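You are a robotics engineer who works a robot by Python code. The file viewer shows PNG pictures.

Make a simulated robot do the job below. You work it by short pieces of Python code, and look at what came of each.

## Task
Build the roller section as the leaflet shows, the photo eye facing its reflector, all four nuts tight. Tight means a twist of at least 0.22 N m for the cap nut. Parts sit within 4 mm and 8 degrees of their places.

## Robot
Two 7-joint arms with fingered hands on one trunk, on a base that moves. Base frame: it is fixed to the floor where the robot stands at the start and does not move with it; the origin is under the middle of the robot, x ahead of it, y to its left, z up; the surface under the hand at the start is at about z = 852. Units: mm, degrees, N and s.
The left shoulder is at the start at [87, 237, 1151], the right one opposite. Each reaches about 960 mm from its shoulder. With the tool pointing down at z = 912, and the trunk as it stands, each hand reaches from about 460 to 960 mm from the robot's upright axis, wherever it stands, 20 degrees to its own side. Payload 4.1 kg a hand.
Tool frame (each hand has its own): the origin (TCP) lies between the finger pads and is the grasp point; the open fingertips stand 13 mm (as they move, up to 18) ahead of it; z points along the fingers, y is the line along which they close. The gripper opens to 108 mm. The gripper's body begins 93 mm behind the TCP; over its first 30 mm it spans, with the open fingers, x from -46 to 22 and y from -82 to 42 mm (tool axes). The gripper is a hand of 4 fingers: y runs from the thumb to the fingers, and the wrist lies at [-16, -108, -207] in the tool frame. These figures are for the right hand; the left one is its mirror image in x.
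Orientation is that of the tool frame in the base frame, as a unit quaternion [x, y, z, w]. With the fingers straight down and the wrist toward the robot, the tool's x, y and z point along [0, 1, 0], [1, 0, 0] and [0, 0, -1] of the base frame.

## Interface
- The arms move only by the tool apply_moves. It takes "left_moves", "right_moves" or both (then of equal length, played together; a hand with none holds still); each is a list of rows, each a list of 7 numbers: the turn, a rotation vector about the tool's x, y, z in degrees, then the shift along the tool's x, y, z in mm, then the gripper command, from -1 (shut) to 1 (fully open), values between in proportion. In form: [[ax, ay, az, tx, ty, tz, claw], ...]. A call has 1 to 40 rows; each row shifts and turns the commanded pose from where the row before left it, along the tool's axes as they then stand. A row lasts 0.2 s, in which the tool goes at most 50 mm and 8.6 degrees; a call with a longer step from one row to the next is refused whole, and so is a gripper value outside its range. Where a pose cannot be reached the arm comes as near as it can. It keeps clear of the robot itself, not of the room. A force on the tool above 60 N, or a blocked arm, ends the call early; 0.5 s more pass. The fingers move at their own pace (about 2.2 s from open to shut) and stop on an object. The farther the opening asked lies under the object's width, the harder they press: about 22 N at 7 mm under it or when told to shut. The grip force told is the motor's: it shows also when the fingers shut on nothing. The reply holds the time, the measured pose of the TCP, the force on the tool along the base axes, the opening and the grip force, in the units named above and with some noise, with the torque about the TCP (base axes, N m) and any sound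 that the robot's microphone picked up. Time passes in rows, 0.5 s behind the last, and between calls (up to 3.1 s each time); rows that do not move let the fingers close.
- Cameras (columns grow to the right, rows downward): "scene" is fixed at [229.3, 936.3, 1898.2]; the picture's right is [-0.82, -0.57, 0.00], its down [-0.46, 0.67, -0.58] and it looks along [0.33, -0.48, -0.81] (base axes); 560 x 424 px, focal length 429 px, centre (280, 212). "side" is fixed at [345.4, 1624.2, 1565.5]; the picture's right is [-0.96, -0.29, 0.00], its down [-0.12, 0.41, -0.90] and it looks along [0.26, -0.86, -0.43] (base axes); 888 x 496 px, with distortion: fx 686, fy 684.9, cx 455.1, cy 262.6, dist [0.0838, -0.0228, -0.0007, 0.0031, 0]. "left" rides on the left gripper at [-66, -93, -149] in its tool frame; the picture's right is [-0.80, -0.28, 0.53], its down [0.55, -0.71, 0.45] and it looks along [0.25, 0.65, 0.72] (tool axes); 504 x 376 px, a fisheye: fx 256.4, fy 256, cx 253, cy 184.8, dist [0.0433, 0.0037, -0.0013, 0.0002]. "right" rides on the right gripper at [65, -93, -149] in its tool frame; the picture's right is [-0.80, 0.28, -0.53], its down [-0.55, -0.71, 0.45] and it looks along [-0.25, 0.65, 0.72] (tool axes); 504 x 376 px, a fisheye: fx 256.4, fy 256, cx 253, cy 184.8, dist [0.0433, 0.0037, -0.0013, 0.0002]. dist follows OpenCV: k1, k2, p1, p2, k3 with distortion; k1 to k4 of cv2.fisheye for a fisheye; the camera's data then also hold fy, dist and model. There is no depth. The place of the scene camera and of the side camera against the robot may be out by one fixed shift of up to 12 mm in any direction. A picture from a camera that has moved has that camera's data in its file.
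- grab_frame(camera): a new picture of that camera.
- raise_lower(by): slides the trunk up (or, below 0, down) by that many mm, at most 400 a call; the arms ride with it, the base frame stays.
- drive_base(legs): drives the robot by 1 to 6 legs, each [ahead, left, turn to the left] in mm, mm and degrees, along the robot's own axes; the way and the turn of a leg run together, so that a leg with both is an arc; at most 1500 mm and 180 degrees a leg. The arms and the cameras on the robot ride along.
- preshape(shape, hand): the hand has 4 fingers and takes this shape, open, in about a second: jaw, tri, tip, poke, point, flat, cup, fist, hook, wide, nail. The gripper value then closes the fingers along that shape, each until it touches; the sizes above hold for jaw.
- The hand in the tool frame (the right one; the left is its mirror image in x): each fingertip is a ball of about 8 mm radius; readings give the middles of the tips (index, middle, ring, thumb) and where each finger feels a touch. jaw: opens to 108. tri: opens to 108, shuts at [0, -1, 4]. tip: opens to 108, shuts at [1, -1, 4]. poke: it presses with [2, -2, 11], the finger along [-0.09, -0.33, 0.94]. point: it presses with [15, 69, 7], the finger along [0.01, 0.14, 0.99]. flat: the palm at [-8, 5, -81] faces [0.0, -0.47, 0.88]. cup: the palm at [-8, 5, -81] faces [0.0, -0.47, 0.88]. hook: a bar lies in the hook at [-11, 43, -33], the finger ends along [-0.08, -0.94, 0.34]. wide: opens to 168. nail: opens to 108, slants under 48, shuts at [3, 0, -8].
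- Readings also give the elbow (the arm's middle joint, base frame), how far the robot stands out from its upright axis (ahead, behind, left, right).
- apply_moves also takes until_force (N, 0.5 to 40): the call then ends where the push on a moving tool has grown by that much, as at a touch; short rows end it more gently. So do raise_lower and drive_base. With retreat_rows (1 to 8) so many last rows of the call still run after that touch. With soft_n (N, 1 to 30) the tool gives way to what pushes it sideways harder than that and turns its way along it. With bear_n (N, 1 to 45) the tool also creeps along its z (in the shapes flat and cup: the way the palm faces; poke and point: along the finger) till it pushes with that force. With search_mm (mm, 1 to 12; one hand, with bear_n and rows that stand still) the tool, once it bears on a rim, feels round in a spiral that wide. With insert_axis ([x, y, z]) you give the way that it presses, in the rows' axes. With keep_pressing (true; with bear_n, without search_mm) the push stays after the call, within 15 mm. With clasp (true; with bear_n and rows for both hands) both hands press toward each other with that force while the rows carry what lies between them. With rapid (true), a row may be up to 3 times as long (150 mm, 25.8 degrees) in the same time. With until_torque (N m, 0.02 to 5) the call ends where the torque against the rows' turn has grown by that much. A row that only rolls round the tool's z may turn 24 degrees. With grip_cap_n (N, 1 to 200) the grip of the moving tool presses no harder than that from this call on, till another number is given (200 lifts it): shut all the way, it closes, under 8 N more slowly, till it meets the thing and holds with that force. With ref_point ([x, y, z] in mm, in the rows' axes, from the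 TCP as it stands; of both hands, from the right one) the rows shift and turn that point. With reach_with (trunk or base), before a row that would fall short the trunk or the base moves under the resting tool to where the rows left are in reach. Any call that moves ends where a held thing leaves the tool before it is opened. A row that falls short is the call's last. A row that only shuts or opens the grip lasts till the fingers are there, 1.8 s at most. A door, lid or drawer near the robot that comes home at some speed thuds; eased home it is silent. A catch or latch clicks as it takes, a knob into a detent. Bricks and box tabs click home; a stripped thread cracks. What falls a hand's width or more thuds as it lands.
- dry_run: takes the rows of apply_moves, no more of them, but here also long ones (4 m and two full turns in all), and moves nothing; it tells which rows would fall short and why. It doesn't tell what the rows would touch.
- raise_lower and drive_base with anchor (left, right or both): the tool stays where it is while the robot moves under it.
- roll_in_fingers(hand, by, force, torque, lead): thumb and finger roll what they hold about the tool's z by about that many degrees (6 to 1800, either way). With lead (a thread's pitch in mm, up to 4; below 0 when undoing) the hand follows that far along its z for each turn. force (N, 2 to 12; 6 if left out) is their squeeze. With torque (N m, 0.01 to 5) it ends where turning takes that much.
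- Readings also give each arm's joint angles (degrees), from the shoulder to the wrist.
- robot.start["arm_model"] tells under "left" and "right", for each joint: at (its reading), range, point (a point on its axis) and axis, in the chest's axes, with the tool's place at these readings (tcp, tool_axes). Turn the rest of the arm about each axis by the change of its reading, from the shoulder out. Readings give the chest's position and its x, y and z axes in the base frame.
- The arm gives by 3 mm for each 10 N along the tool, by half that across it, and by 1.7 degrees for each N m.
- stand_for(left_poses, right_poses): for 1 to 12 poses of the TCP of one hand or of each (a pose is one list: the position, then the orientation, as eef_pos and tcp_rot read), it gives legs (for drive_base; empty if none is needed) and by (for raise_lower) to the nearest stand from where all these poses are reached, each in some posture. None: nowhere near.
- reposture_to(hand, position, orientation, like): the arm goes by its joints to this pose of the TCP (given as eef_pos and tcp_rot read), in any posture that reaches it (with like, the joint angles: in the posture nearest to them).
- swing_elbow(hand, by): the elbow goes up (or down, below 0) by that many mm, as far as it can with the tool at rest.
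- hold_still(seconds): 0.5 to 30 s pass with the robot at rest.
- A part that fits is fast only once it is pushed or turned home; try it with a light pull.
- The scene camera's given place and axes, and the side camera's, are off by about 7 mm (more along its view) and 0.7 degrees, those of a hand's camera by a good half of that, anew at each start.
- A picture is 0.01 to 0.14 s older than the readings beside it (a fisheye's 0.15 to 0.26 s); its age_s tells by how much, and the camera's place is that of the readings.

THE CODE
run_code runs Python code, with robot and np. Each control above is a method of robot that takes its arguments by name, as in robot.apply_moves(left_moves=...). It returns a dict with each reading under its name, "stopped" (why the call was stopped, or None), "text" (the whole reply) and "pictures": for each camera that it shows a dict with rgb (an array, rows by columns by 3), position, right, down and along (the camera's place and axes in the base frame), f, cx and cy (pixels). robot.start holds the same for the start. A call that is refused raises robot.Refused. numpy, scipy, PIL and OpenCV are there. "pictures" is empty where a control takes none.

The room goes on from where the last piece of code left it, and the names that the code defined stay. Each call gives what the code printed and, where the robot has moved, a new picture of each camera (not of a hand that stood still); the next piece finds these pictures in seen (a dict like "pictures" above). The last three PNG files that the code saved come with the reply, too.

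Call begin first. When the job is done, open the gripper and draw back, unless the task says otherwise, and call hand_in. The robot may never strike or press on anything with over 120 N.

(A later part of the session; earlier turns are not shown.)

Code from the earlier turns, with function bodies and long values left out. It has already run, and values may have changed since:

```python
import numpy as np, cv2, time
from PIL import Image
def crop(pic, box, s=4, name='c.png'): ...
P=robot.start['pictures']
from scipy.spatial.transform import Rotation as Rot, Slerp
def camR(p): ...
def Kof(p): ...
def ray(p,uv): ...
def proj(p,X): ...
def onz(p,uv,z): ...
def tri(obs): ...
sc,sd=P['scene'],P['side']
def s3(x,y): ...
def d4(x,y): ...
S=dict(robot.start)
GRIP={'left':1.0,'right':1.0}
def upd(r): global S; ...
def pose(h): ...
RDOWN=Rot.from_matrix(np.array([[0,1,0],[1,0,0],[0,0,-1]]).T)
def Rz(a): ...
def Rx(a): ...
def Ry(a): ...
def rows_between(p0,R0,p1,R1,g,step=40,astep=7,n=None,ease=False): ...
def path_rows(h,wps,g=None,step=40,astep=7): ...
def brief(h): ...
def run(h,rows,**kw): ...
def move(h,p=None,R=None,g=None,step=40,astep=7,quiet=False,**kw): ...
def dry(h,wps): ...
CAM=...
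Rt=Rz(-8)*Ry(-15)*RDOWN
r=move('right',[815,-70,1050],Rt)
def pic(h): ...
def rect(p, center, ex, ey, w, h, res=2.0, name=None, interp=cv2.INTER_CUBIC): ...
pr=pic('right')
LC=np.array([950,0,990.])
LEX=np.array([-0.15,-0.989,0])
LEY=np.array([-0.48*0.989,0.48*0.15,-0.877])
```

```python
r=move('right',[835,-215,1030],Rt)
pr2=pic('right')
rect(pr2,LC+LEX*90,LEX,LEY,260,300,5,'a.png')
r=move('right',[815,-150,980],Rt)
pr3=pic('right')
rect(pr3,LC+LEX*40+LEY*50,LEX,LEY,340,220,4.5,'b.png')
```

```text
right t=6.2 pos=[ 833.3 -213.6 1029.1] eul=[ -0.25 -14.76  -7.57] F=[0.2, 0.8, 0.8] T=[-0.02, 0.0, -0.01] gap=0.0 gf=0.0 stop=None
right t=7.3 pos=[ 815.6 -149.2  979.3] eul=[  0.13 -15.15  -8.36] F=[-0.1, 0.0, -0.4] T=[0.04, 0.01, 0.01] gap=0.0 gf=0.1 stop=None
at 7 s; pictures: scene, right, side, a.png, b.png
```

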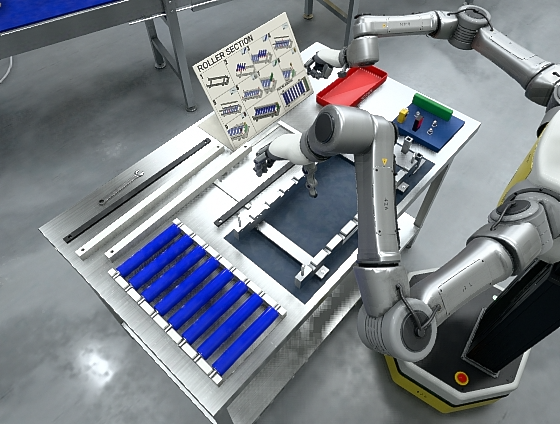

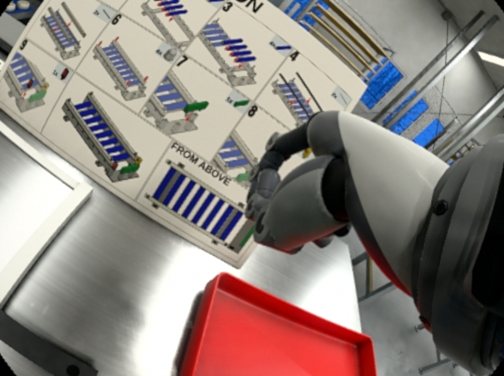

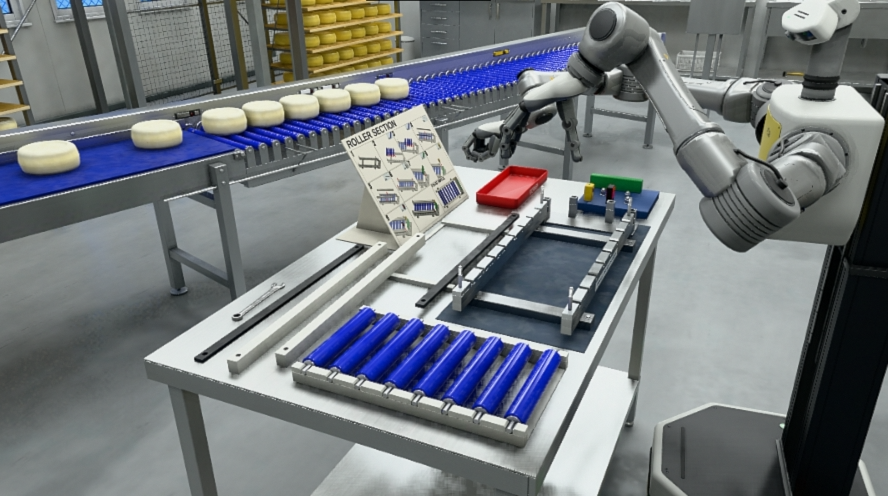

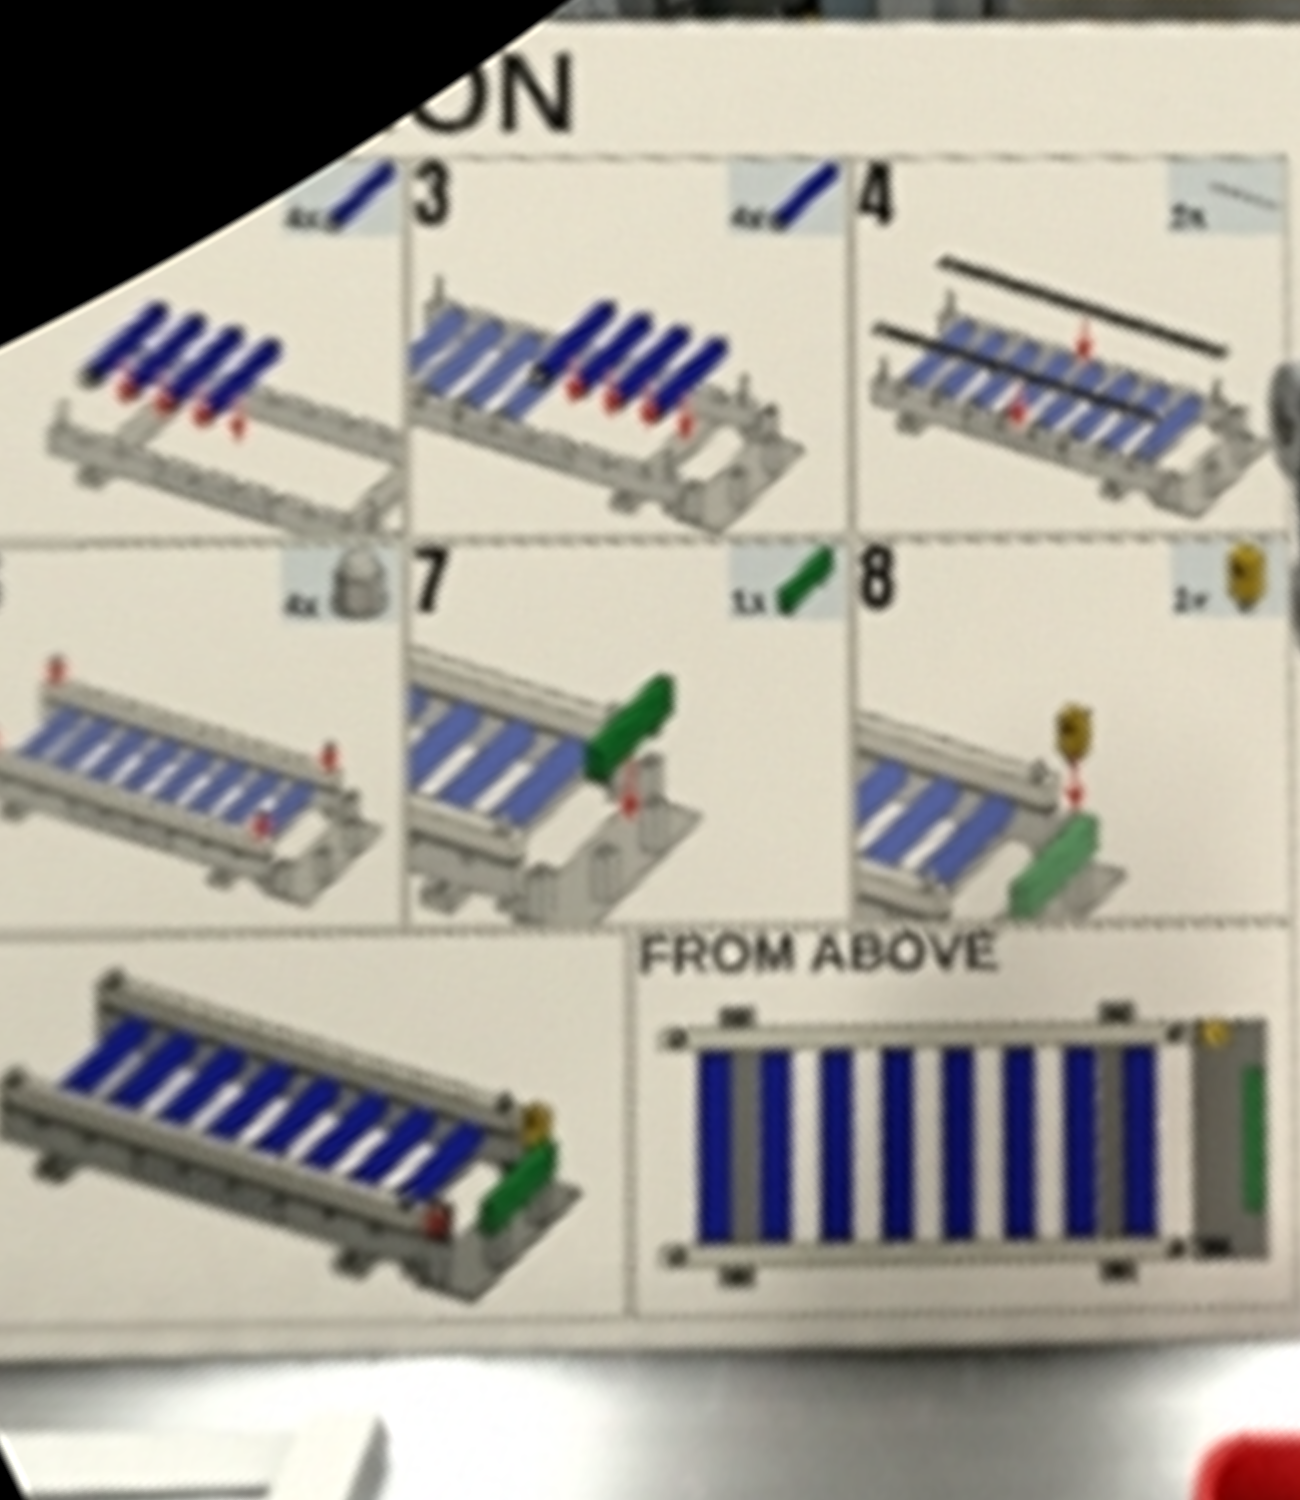

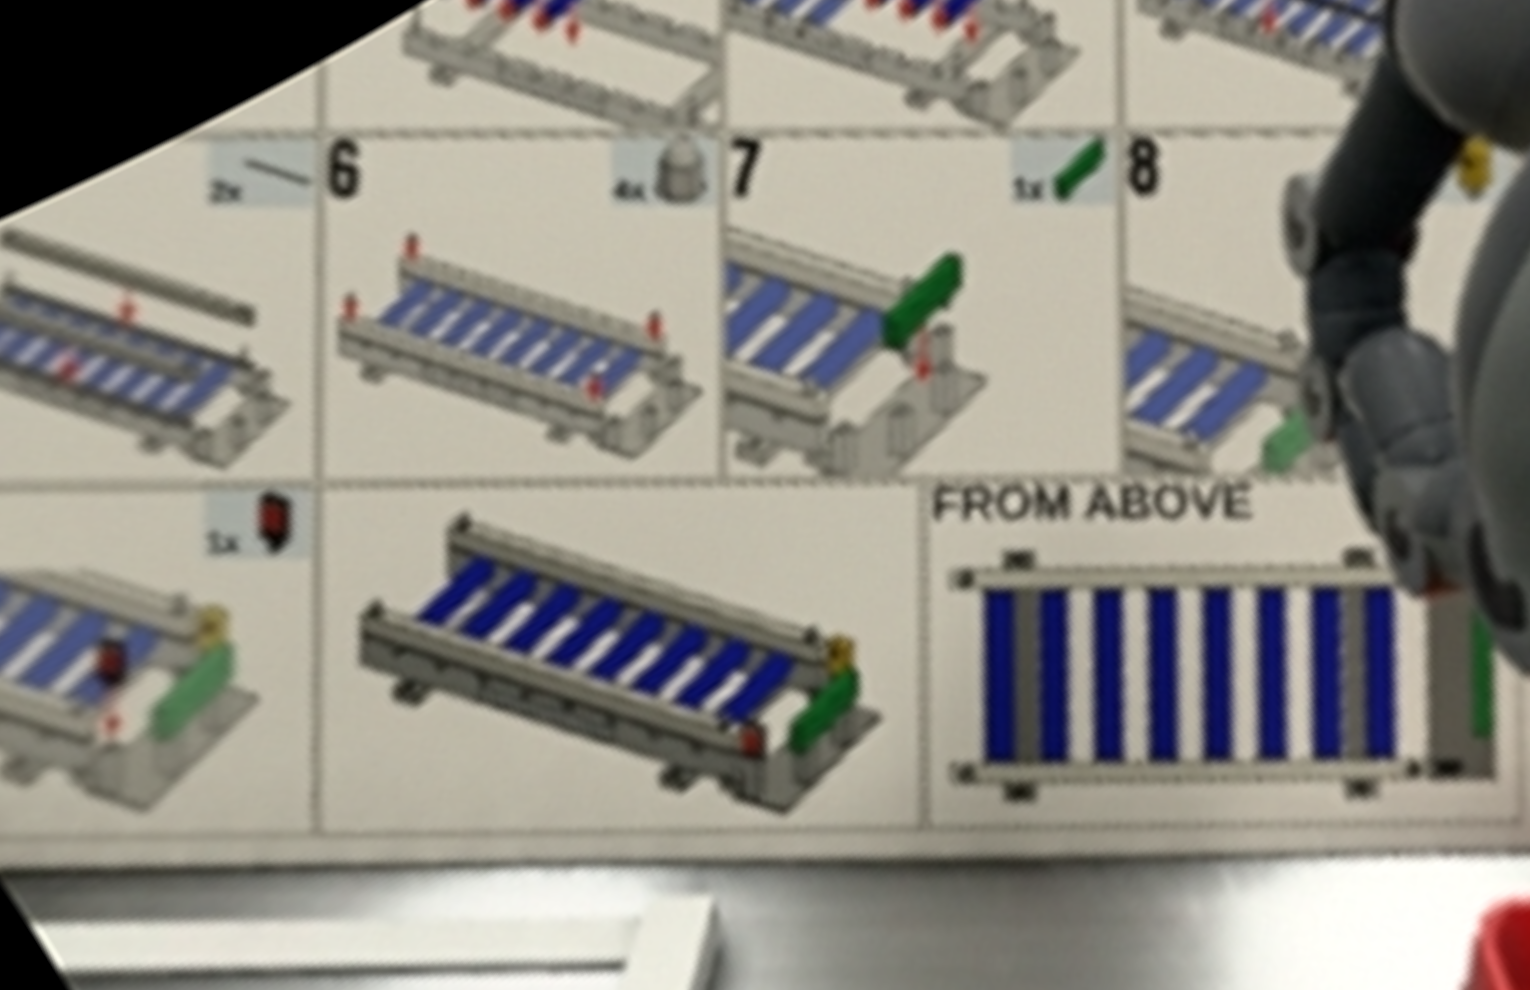

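```python
for i in range(4):
    upd(robot.hold_still(seconds=0.5)); print(brief('right'))
CMD={h:pose(h) for h in ['left','right']}
def sync(h): CMD[h]=pose(h)
def path_rows(h,wps,g=None,step=40,astep=7):
    p,R=CMD[h]; rows=[]
    if g is None: g=GRIP[h]
    for w in wps:
        p1=np.array(w[0],float) if w[0] is not None else p; R1=w[1] if w[1] is not None else R
        rows+=rows_between(p,R,p1,R1,g,step,astep); p,R=p1,R1
    return rows
def adv(h,rows):
    p,R=CMD[h]
    for r in rows:
        p=p+R.apply(r[3:6]); R=R*Rot.from_rotvec(np.radians(r[:3]))
    CMD[h]=(p,R)
def run(h,rows,**kw):
    r=None
    for i in range(0,len(rows),40):
        rr=rows[i:i+40]
        r=upd(robot.apply_moves(**{h+'_moves':rr},**kw))
        GRIP[h]=rr[-1][6]
        if r['stopped'] or any(k in kw for k in ('bear_n','soft_n')):
            sync(h)
            if r['stopped']: break
        else: adv(h,rr)
    return r
def extra(r):
    skip=('time','left_','right_','trunk travel','robot x','stands out','chest ')
    ls=[l for l in r['text'].split('\n') if not l.startswith(skip) and 'joints allow' not in l]
    return ' | '.join(ls)
def move(h,p=None,R=None,g=None,step=40,astep=7,quiet=False,wps=None,settle=0,**kw):
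    rows=path_rows(h,wps or [(p,R)],g,step,astep)
    rows+=[[0,0,0,0,0,0,rows[-1][6]]]*settle
    r=run(h,rows,**kw)
    if not quiet or r['stopped']: print(brief(h),extra(r))
    return r
DB=[]
def snap(h,hold=0.5):
    if hold: upd(robot.hold_still(seconds=hold))
    p=dict(pic(h)); p['hand']=h; p['tcp']=pose(h); p['id']=len(DB); p['tips']=S[h+'_fingertips']; DB.append(p); return p
for i in range(4):
    p=snap('right',0); pp,R=p['tcp']; print(pp,p['position'],R.inv().apply(p['position']-pp),R.inv().apply(p['along']))
```

```text
right t=7.8 pos=[ 815.8 -148.9  979.3] eul=[ -0.06 -15.16  -8.18] F=[-0.1, -0.4, 0.6] T=[0.0, -0.01, 0.0] gap=0.0 gf=0.2 stop=None
right t=8.3 pos=[ 815.7 -149.1  979.4] eul=[ -0.06 -15.16  -8.18] F=[-0.3, 0.0, 0.0] T=[0.05, 0.02, -0.02] gap=0.0 gf=0.0 stop=None
right t=8.8 pos=[ 815.7 -149.1  979.5] eul=[ -0.06 -15.16  -8.18] F=[0.4, 0.0, -0.7] T=[0.0, 0.02, -0.02] gap=0.0 gf=0.1 stop=None
right t=9.3 pos=[ 815.7 -149.1  979.4] eul=[ -0.06 -15.16  -8.18] F=[-0.7, 0.2, 0.0] T=[0.02, 0.02, -0.03] gap=0.0 gf=0.0 stop=None
[ 815.7 -149.1  979.4] [ 697.9  -66.9 1098.4] [  64.46  -92.7  -148.48] [-0.25  0.65  0.72]
[ 815.7 -149.1  979.4] [ 697.9  -66.9 1098.4] [  64.46  -92.7  -148.48] [-0.25  0.65  0.72]
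[ 815.7 -149.1  979.4] [ 697.9  -66.9 1098.4] [  64.46  -92.7  -148.48] [-0.25  0.65  0.72]
[ 815.7 -149.1  979.4] [ 697.9  -66.9 1098.4] [  64.46  -92.7  -148.48] [-0.25  0.65  0.72]
at 9 s; pictures: scene, side
```

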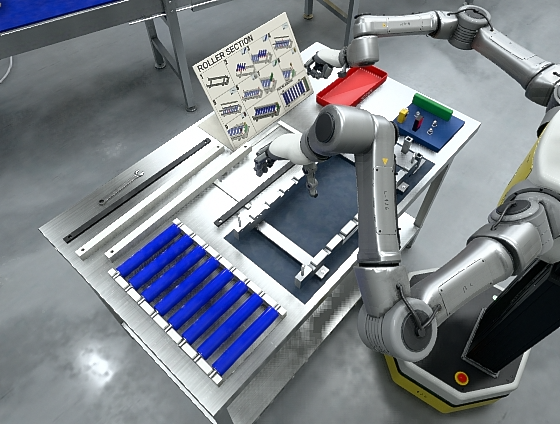

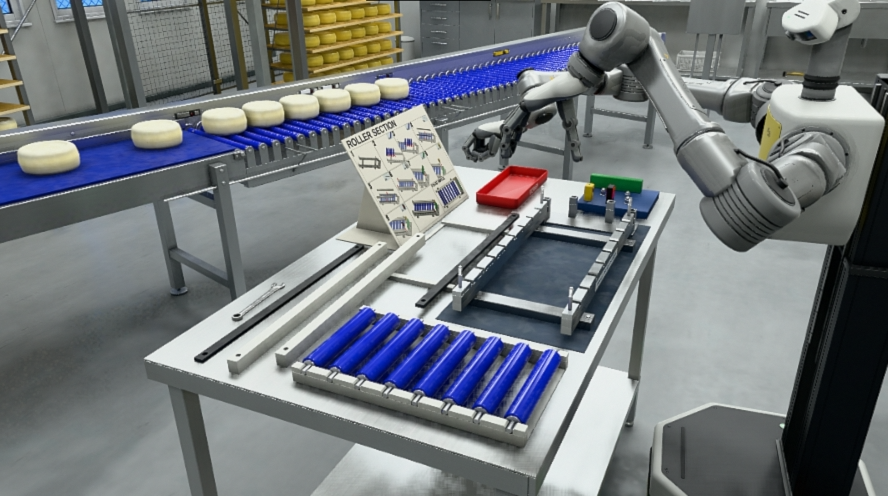

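```python
R0=Rz(-8)*RDOWN
move('right',[700,-200,1080],R0)
a=snap('right')
move('right',[480,-300,1060],R0)
b=snap('right')
move('right',[450,-300,1030],Rz(-8)*Ry(15)*RDOWN)
c=snap('right')
crop(a,(0,0,504,376),2.5,'a.png');crop(b,(0,0,504,376),2.5,'b.png');crop(c,(0,0,504,376),2.5,'c.png')
```

```text
right t=10.8 pos=[ 700.4 -200.  1081.1] eul=[ 0.18 -0.31 -7.7 ] F=[0.5, 0.7, -0.8] T=[-0.01, -0.03, -0.01] gap=0.0 gf=0.0 stop=None 
right t=13.9 pos=[ 478.3 -301.1 1061.6] eul=[ 0.06  0.25 -8.03] F=[-0.4, -0.2, 0.5] T=[-0.02, 0.03, -0.01] gap=0.0 gf=0.1 stop=None 
right t=16.3 pos=[ 449.4 -299.1 1030.8] eul=[ 0.11 15.   -7.84] F=[0.2, 0.3, 0.3] T=[0.0, 0.05, -0.03] gap=0.0 gf=0.1 stop=None
at 17 s; pictures: scene, right, side, a.png, b.png, c.png
```

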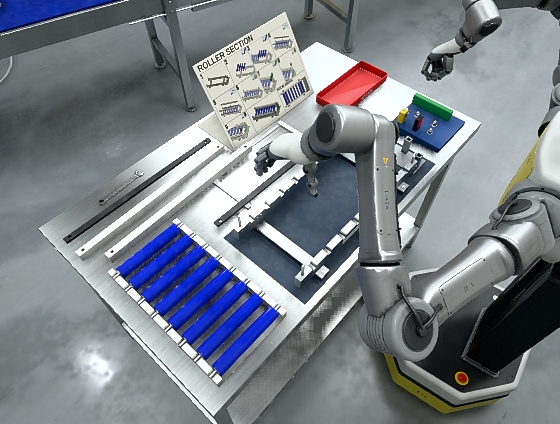

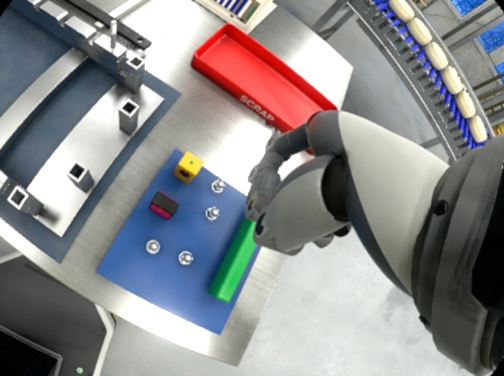

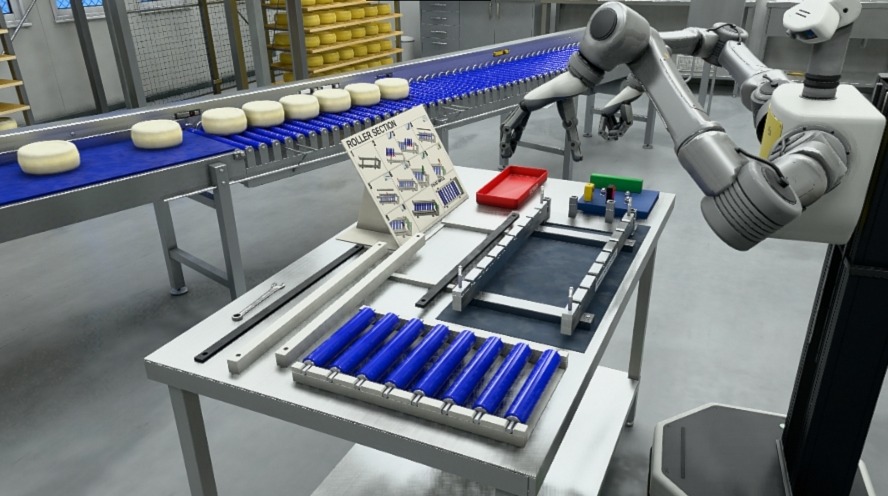

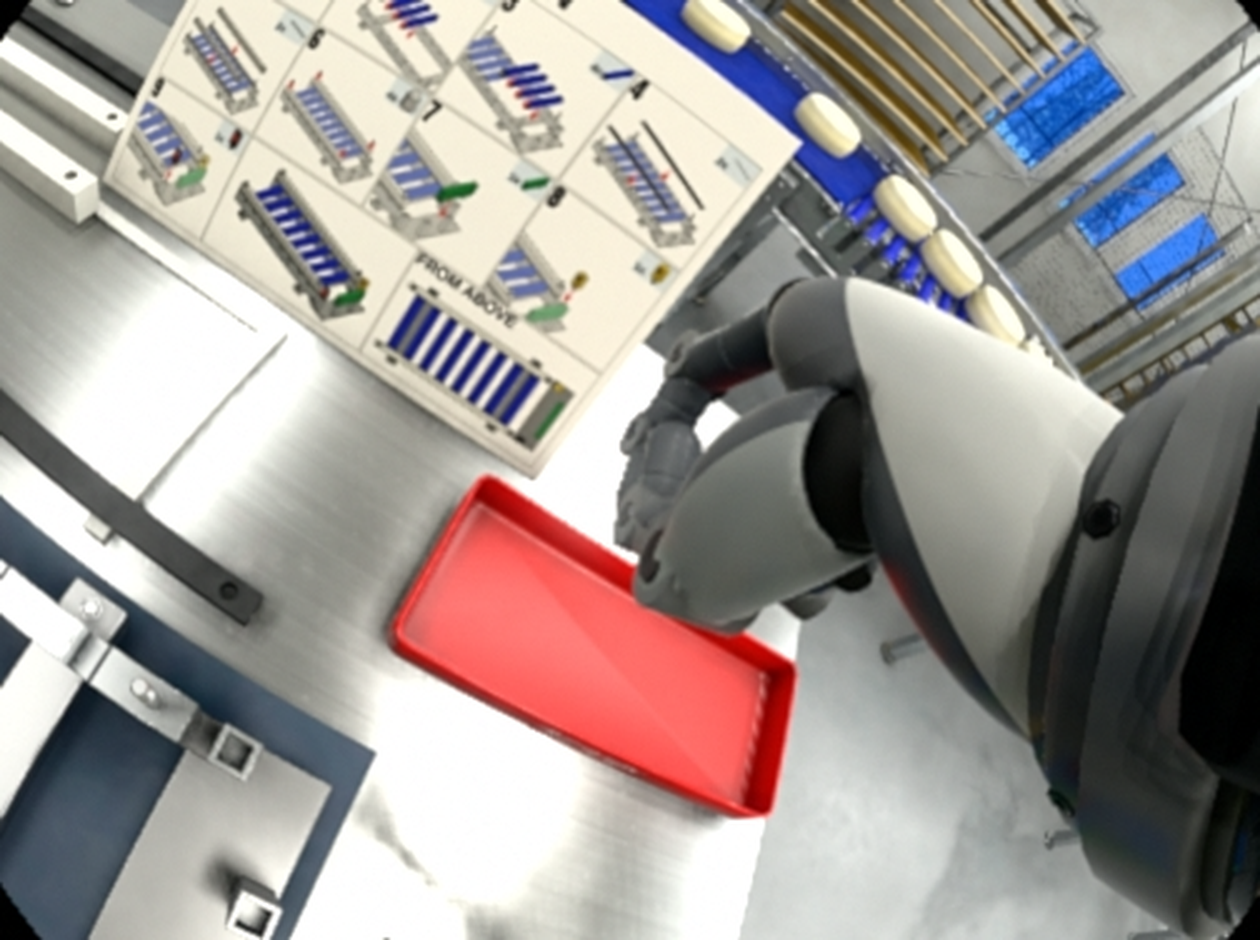

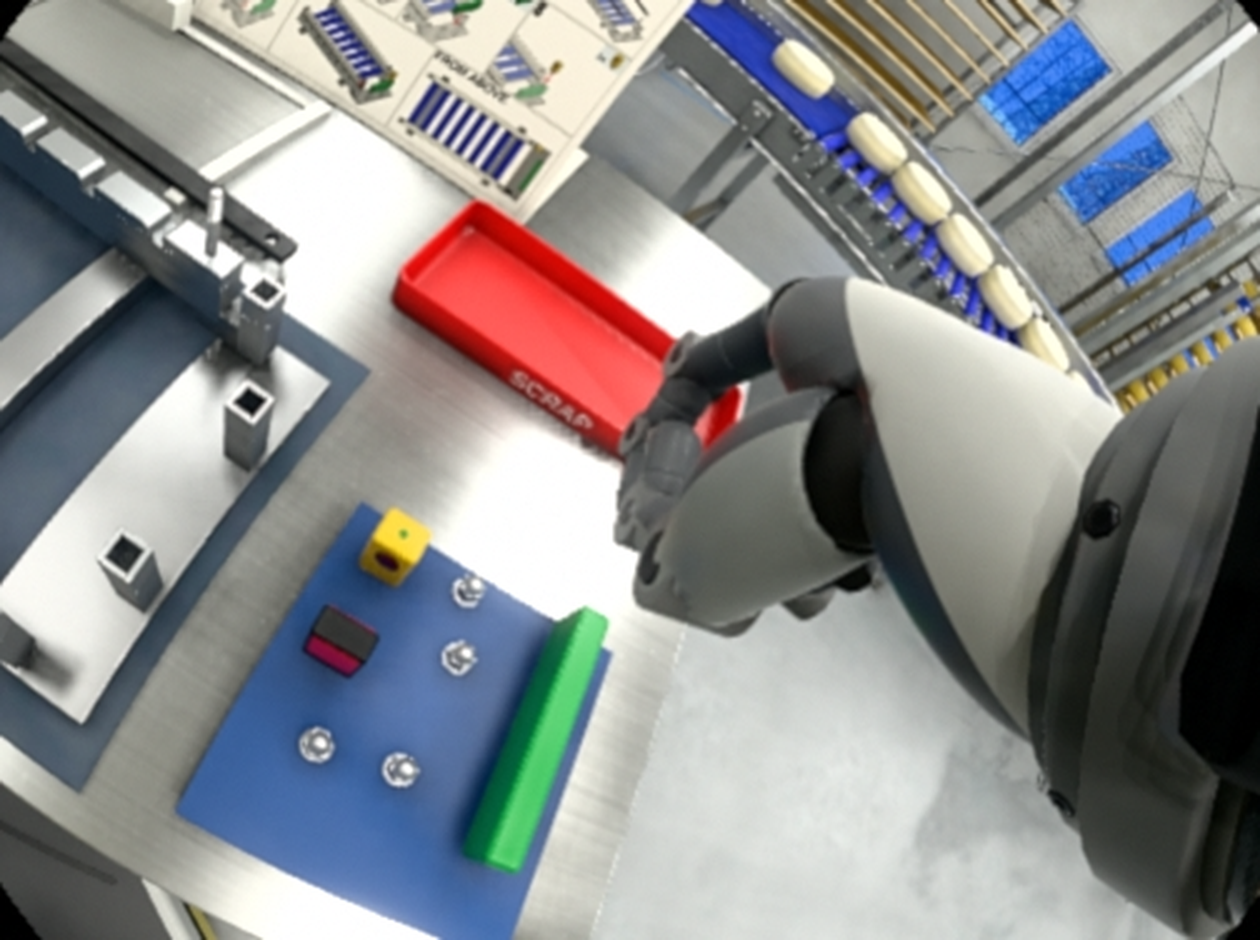

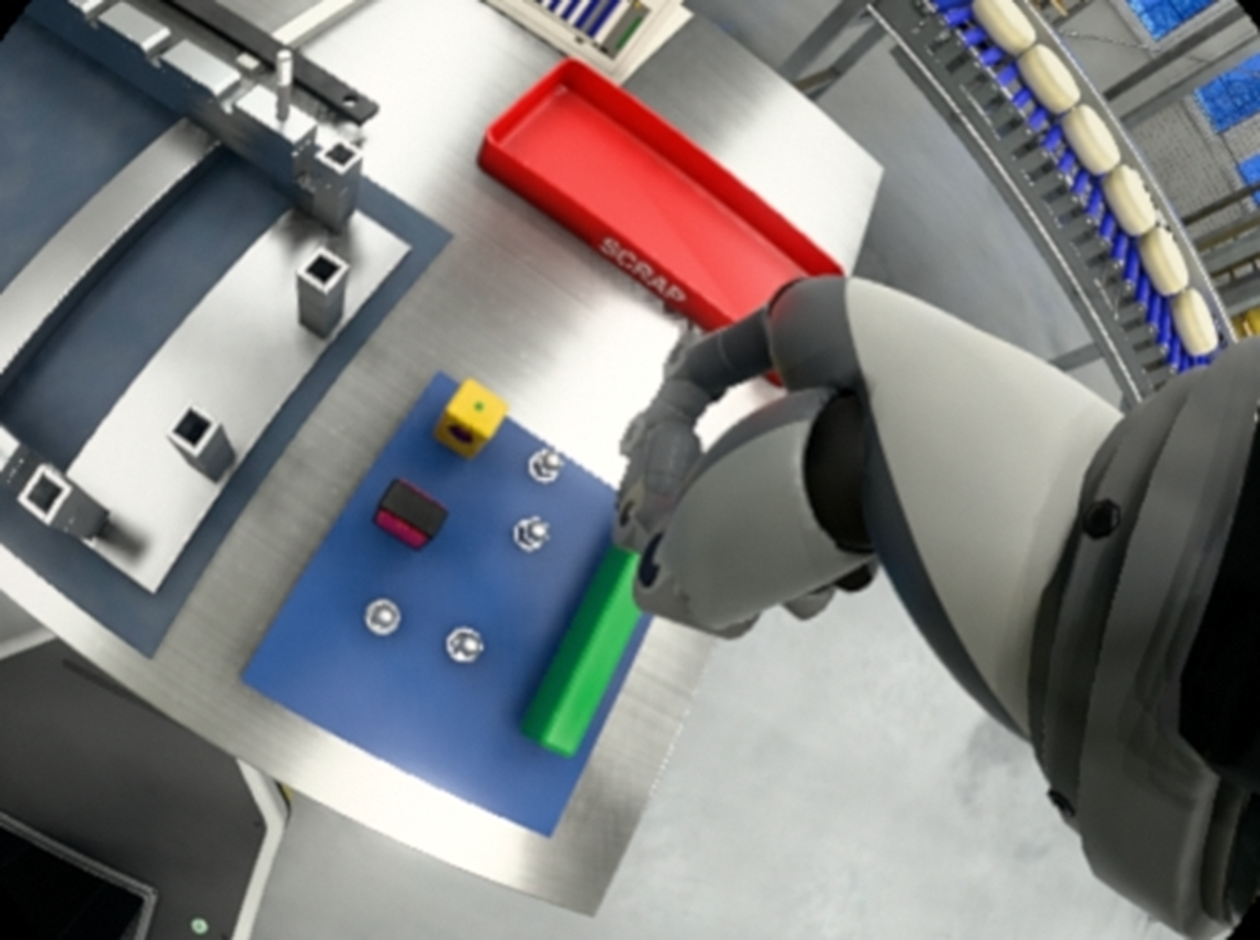

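```python
views=[([470,-230,1030],Rz(20)*Ry(10)*RDOWN),([520,-180,1040],Rz(45)*RDOWN),([560,-120,1040],Rz(-8)*Ry(20)*RDOWN),([470,-60,1040],Rz(-8)*Ry(5)*RDOWN),([600,0,1050],Rz(25)*Ry(10)*Rx(10)*RDOWN),([520,120,1050],Rz(10)*Ry(10)*RDOWN)]
ims=[]
for p,R in views:
    t=dry('right',[(p,R)])
    if not t.startswith('every'): print(p,t); continue
    move('right',p,R); ims.append(snap('right'))
def sheet(ims,name,cols=2,s=1.5):
    ims=[np.asarray(i['rgb'] if isinstance(i,dict) else i).astype(np.uint8) for i in ims]
    H=max(i.shape[0] for i in ims);W=max(i.shape[1] for i in ims)
    rows=(len(ims)+cols-1)//cols
    out=np.zeros((rows*H,cols*W,3),np.uint8)
    for k,i in enumerate(ims): out[(k//cols)*H:(k//cols)*H+i.shape[0],(k%cols)*W:(k%cols)*W+i.shape[1]]=i
    Image.fromarray(out).resize((int(cols*W*s),int(rows*H*s)),Image.LANCZOS).save(name)
sheet(ims,'a.png'); print([i['id'] for i in ims])
```

```text
right t=18.3 pos=[ 469.5 -229.6 1030.4] eul=[ 0.04  9.96 20.2 ] F=[-0.3, 0.3, -1.0] T=[-0.02, -0.03, 0.01] gap=0.0 gf=0.0 stop=None 
right t=20.2 pos=[ 519.3 -180.2 1040.3] eul=[ 0.15 -0.06 44.82] F=[-1.1, 0.1, 0.5] T=[0.05, -0.01, -0.02] gap=0.0 gf=0.1 stop=None 
right t=23.1 pos=[ 560.5 -118.6 1041.9] eul=[ 0.1  20.09 -7.81] F=[-1.0, -0.7, -0.9] T=[0.01, 0.0, 0.0] gap=0.0 gf=0.1 stop=None 
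right t=24.7 pos=[ 470.2  -58.4 1042.3] eul=[ 0.09  4.48 -8.03] F=[0.3, 0.0, -0.1] T=[-0.01, -0.03, 0.01] gap=0.0 gf=0.2 stop=None 
right t=26.8 pos=[ 599.1    0.8 1052.6] eul=[10.26 10.25 24.86] F=[-0.5, -0.3, -0.5] T=[0.02, 0.01, 0.02] gap=0.0 gf=0.0 stop=None 
right t=29.3 pos=[ 519.7  120.8 1053. ] eul=[ 0.23 10.24  9.88] F=[-0.8, -0.4, 0.2] T=[0.03, 0.03, -0.04] gap=0.0 gf=0.2 stop=None 
[7, 8, 9, 10, 11, 12]
at 30 s; pictures: scene, right, side, a.png
```

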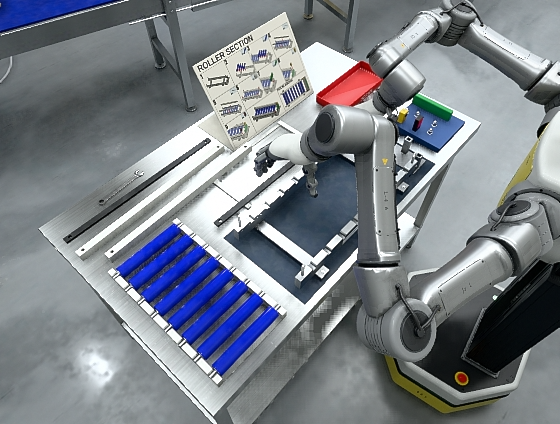

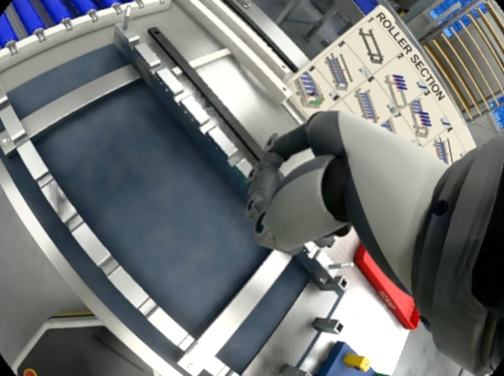

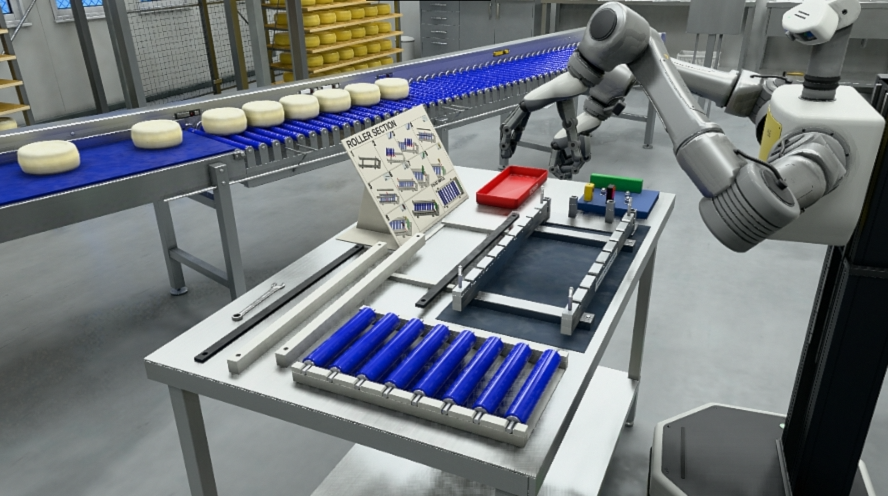

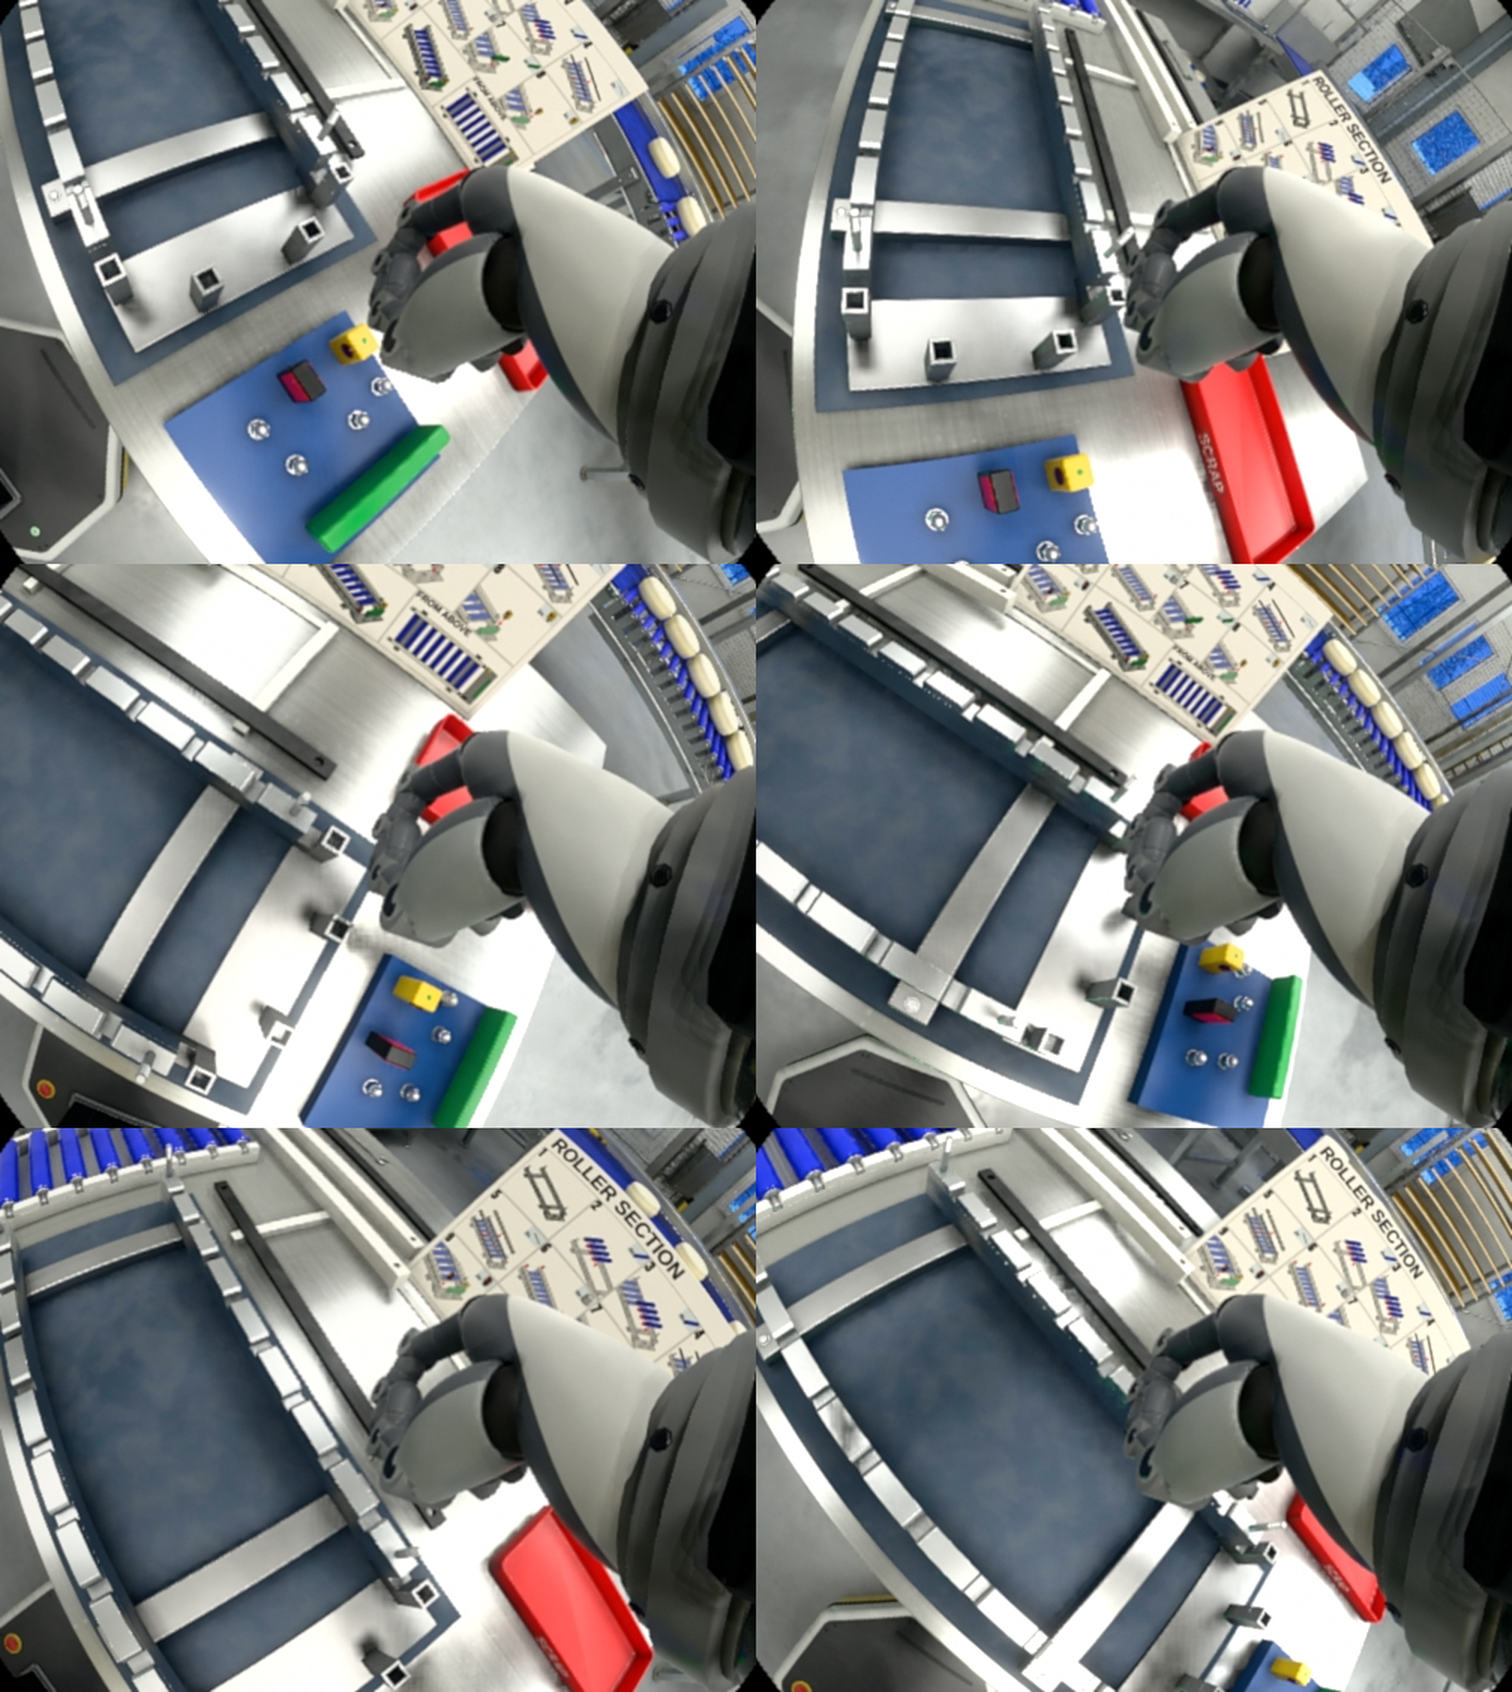

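```python
move('right',[520,-250,1100],Rz(-8)*RDOWN)
upd(robot.preshape(shape='fist',hand='left'))
views=[([560,400,1060],Rz(-8)*Ry(10)*RDOWN),([520,560,1050],Rz(-8)*Ry(10)*RDOWN),([520,760,1060],Rz(-8)*Ry(10)*RDOWN),([700,700,1060],Rz(15)*Ry(10)*RDOWN),([800,480,1060],Rz(-8)*Ry(5)*RDOWN),([760,280,1060],Rz(-20)*Ry(-5)*RDOWN)]
ims=[]
for p,R in views:
    t=dry('left',[(p,R)])
    if not t.startswith('every'): print(p,t); continue
    move('left',p,R); ims.append(snap('left'))
sheet(ims,'a.png'); print([i['id'] for i in ims])
```

```text
right t=32.3 pos=[ 517.8 -249.5 1101.8] eul=[ 0.32  0.02 -8.03] F=[-0.9, -0.8, -0.1] T=[0.0, -0.01, 0.01] gap=0.0 gf=0.2 stop=None 
left t=35.9 pos=[ 561.4  399.5 1060.6] eul=[ 0.13  9.77 -7.96] F=[-0.5, 0.9, 0.9] T=[0.0, 0.02, -0.01] gap=0.0 gf=0.1 stop=None 
left t=38.6 pos=[ 518.1  559.1 1052.7] eul=[ 0.13  9.77 -7.96] F=[0.0, 0.9, -0.1] T=[0.02, -0.02, -0.01] gap=0.0 gf=0.1 stop=None 
left t=40.9 pos=[ 517.2  759.  1062.5] eul=[-0.    9.59 -7.81] F=[-1.2, 0.3, 0.0] T=[-0.01, -0.01, -0.01] gap=0.0 gf=0.1 stop=None 
left t=42.9 pos=[ 698.7  701.3 1062.1] eul=[-0.21 10.26 15.  ] F=[-0.1, 0.1, 0.0] T=[-0.03, 0.02, -0.01] gap=0.0 gf=0.0 stop=None 
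left t=45.4 pos=[ 798.4  478.2 1063.9] eul=[-0.03  5.04 -8.04] F=[-0.6, 0.6, 0.4] T=[-0.04, -0.03, -0.02] gap=0.0 gf=0.0 stop=None 
left t=48.3 pos=[ 759.8  279.9 1061.9] eul=[ -0.08  -5.12 -20.13] F=[0.1, -0.3, -0.1] T=[-0.04, -0.02, 0.0] gap=0.0 gf=0.1 stop=None 
[13, 14, 15, 16, 17, 18]
at 49 s; pictures: scene, right, left, side, a.png
```

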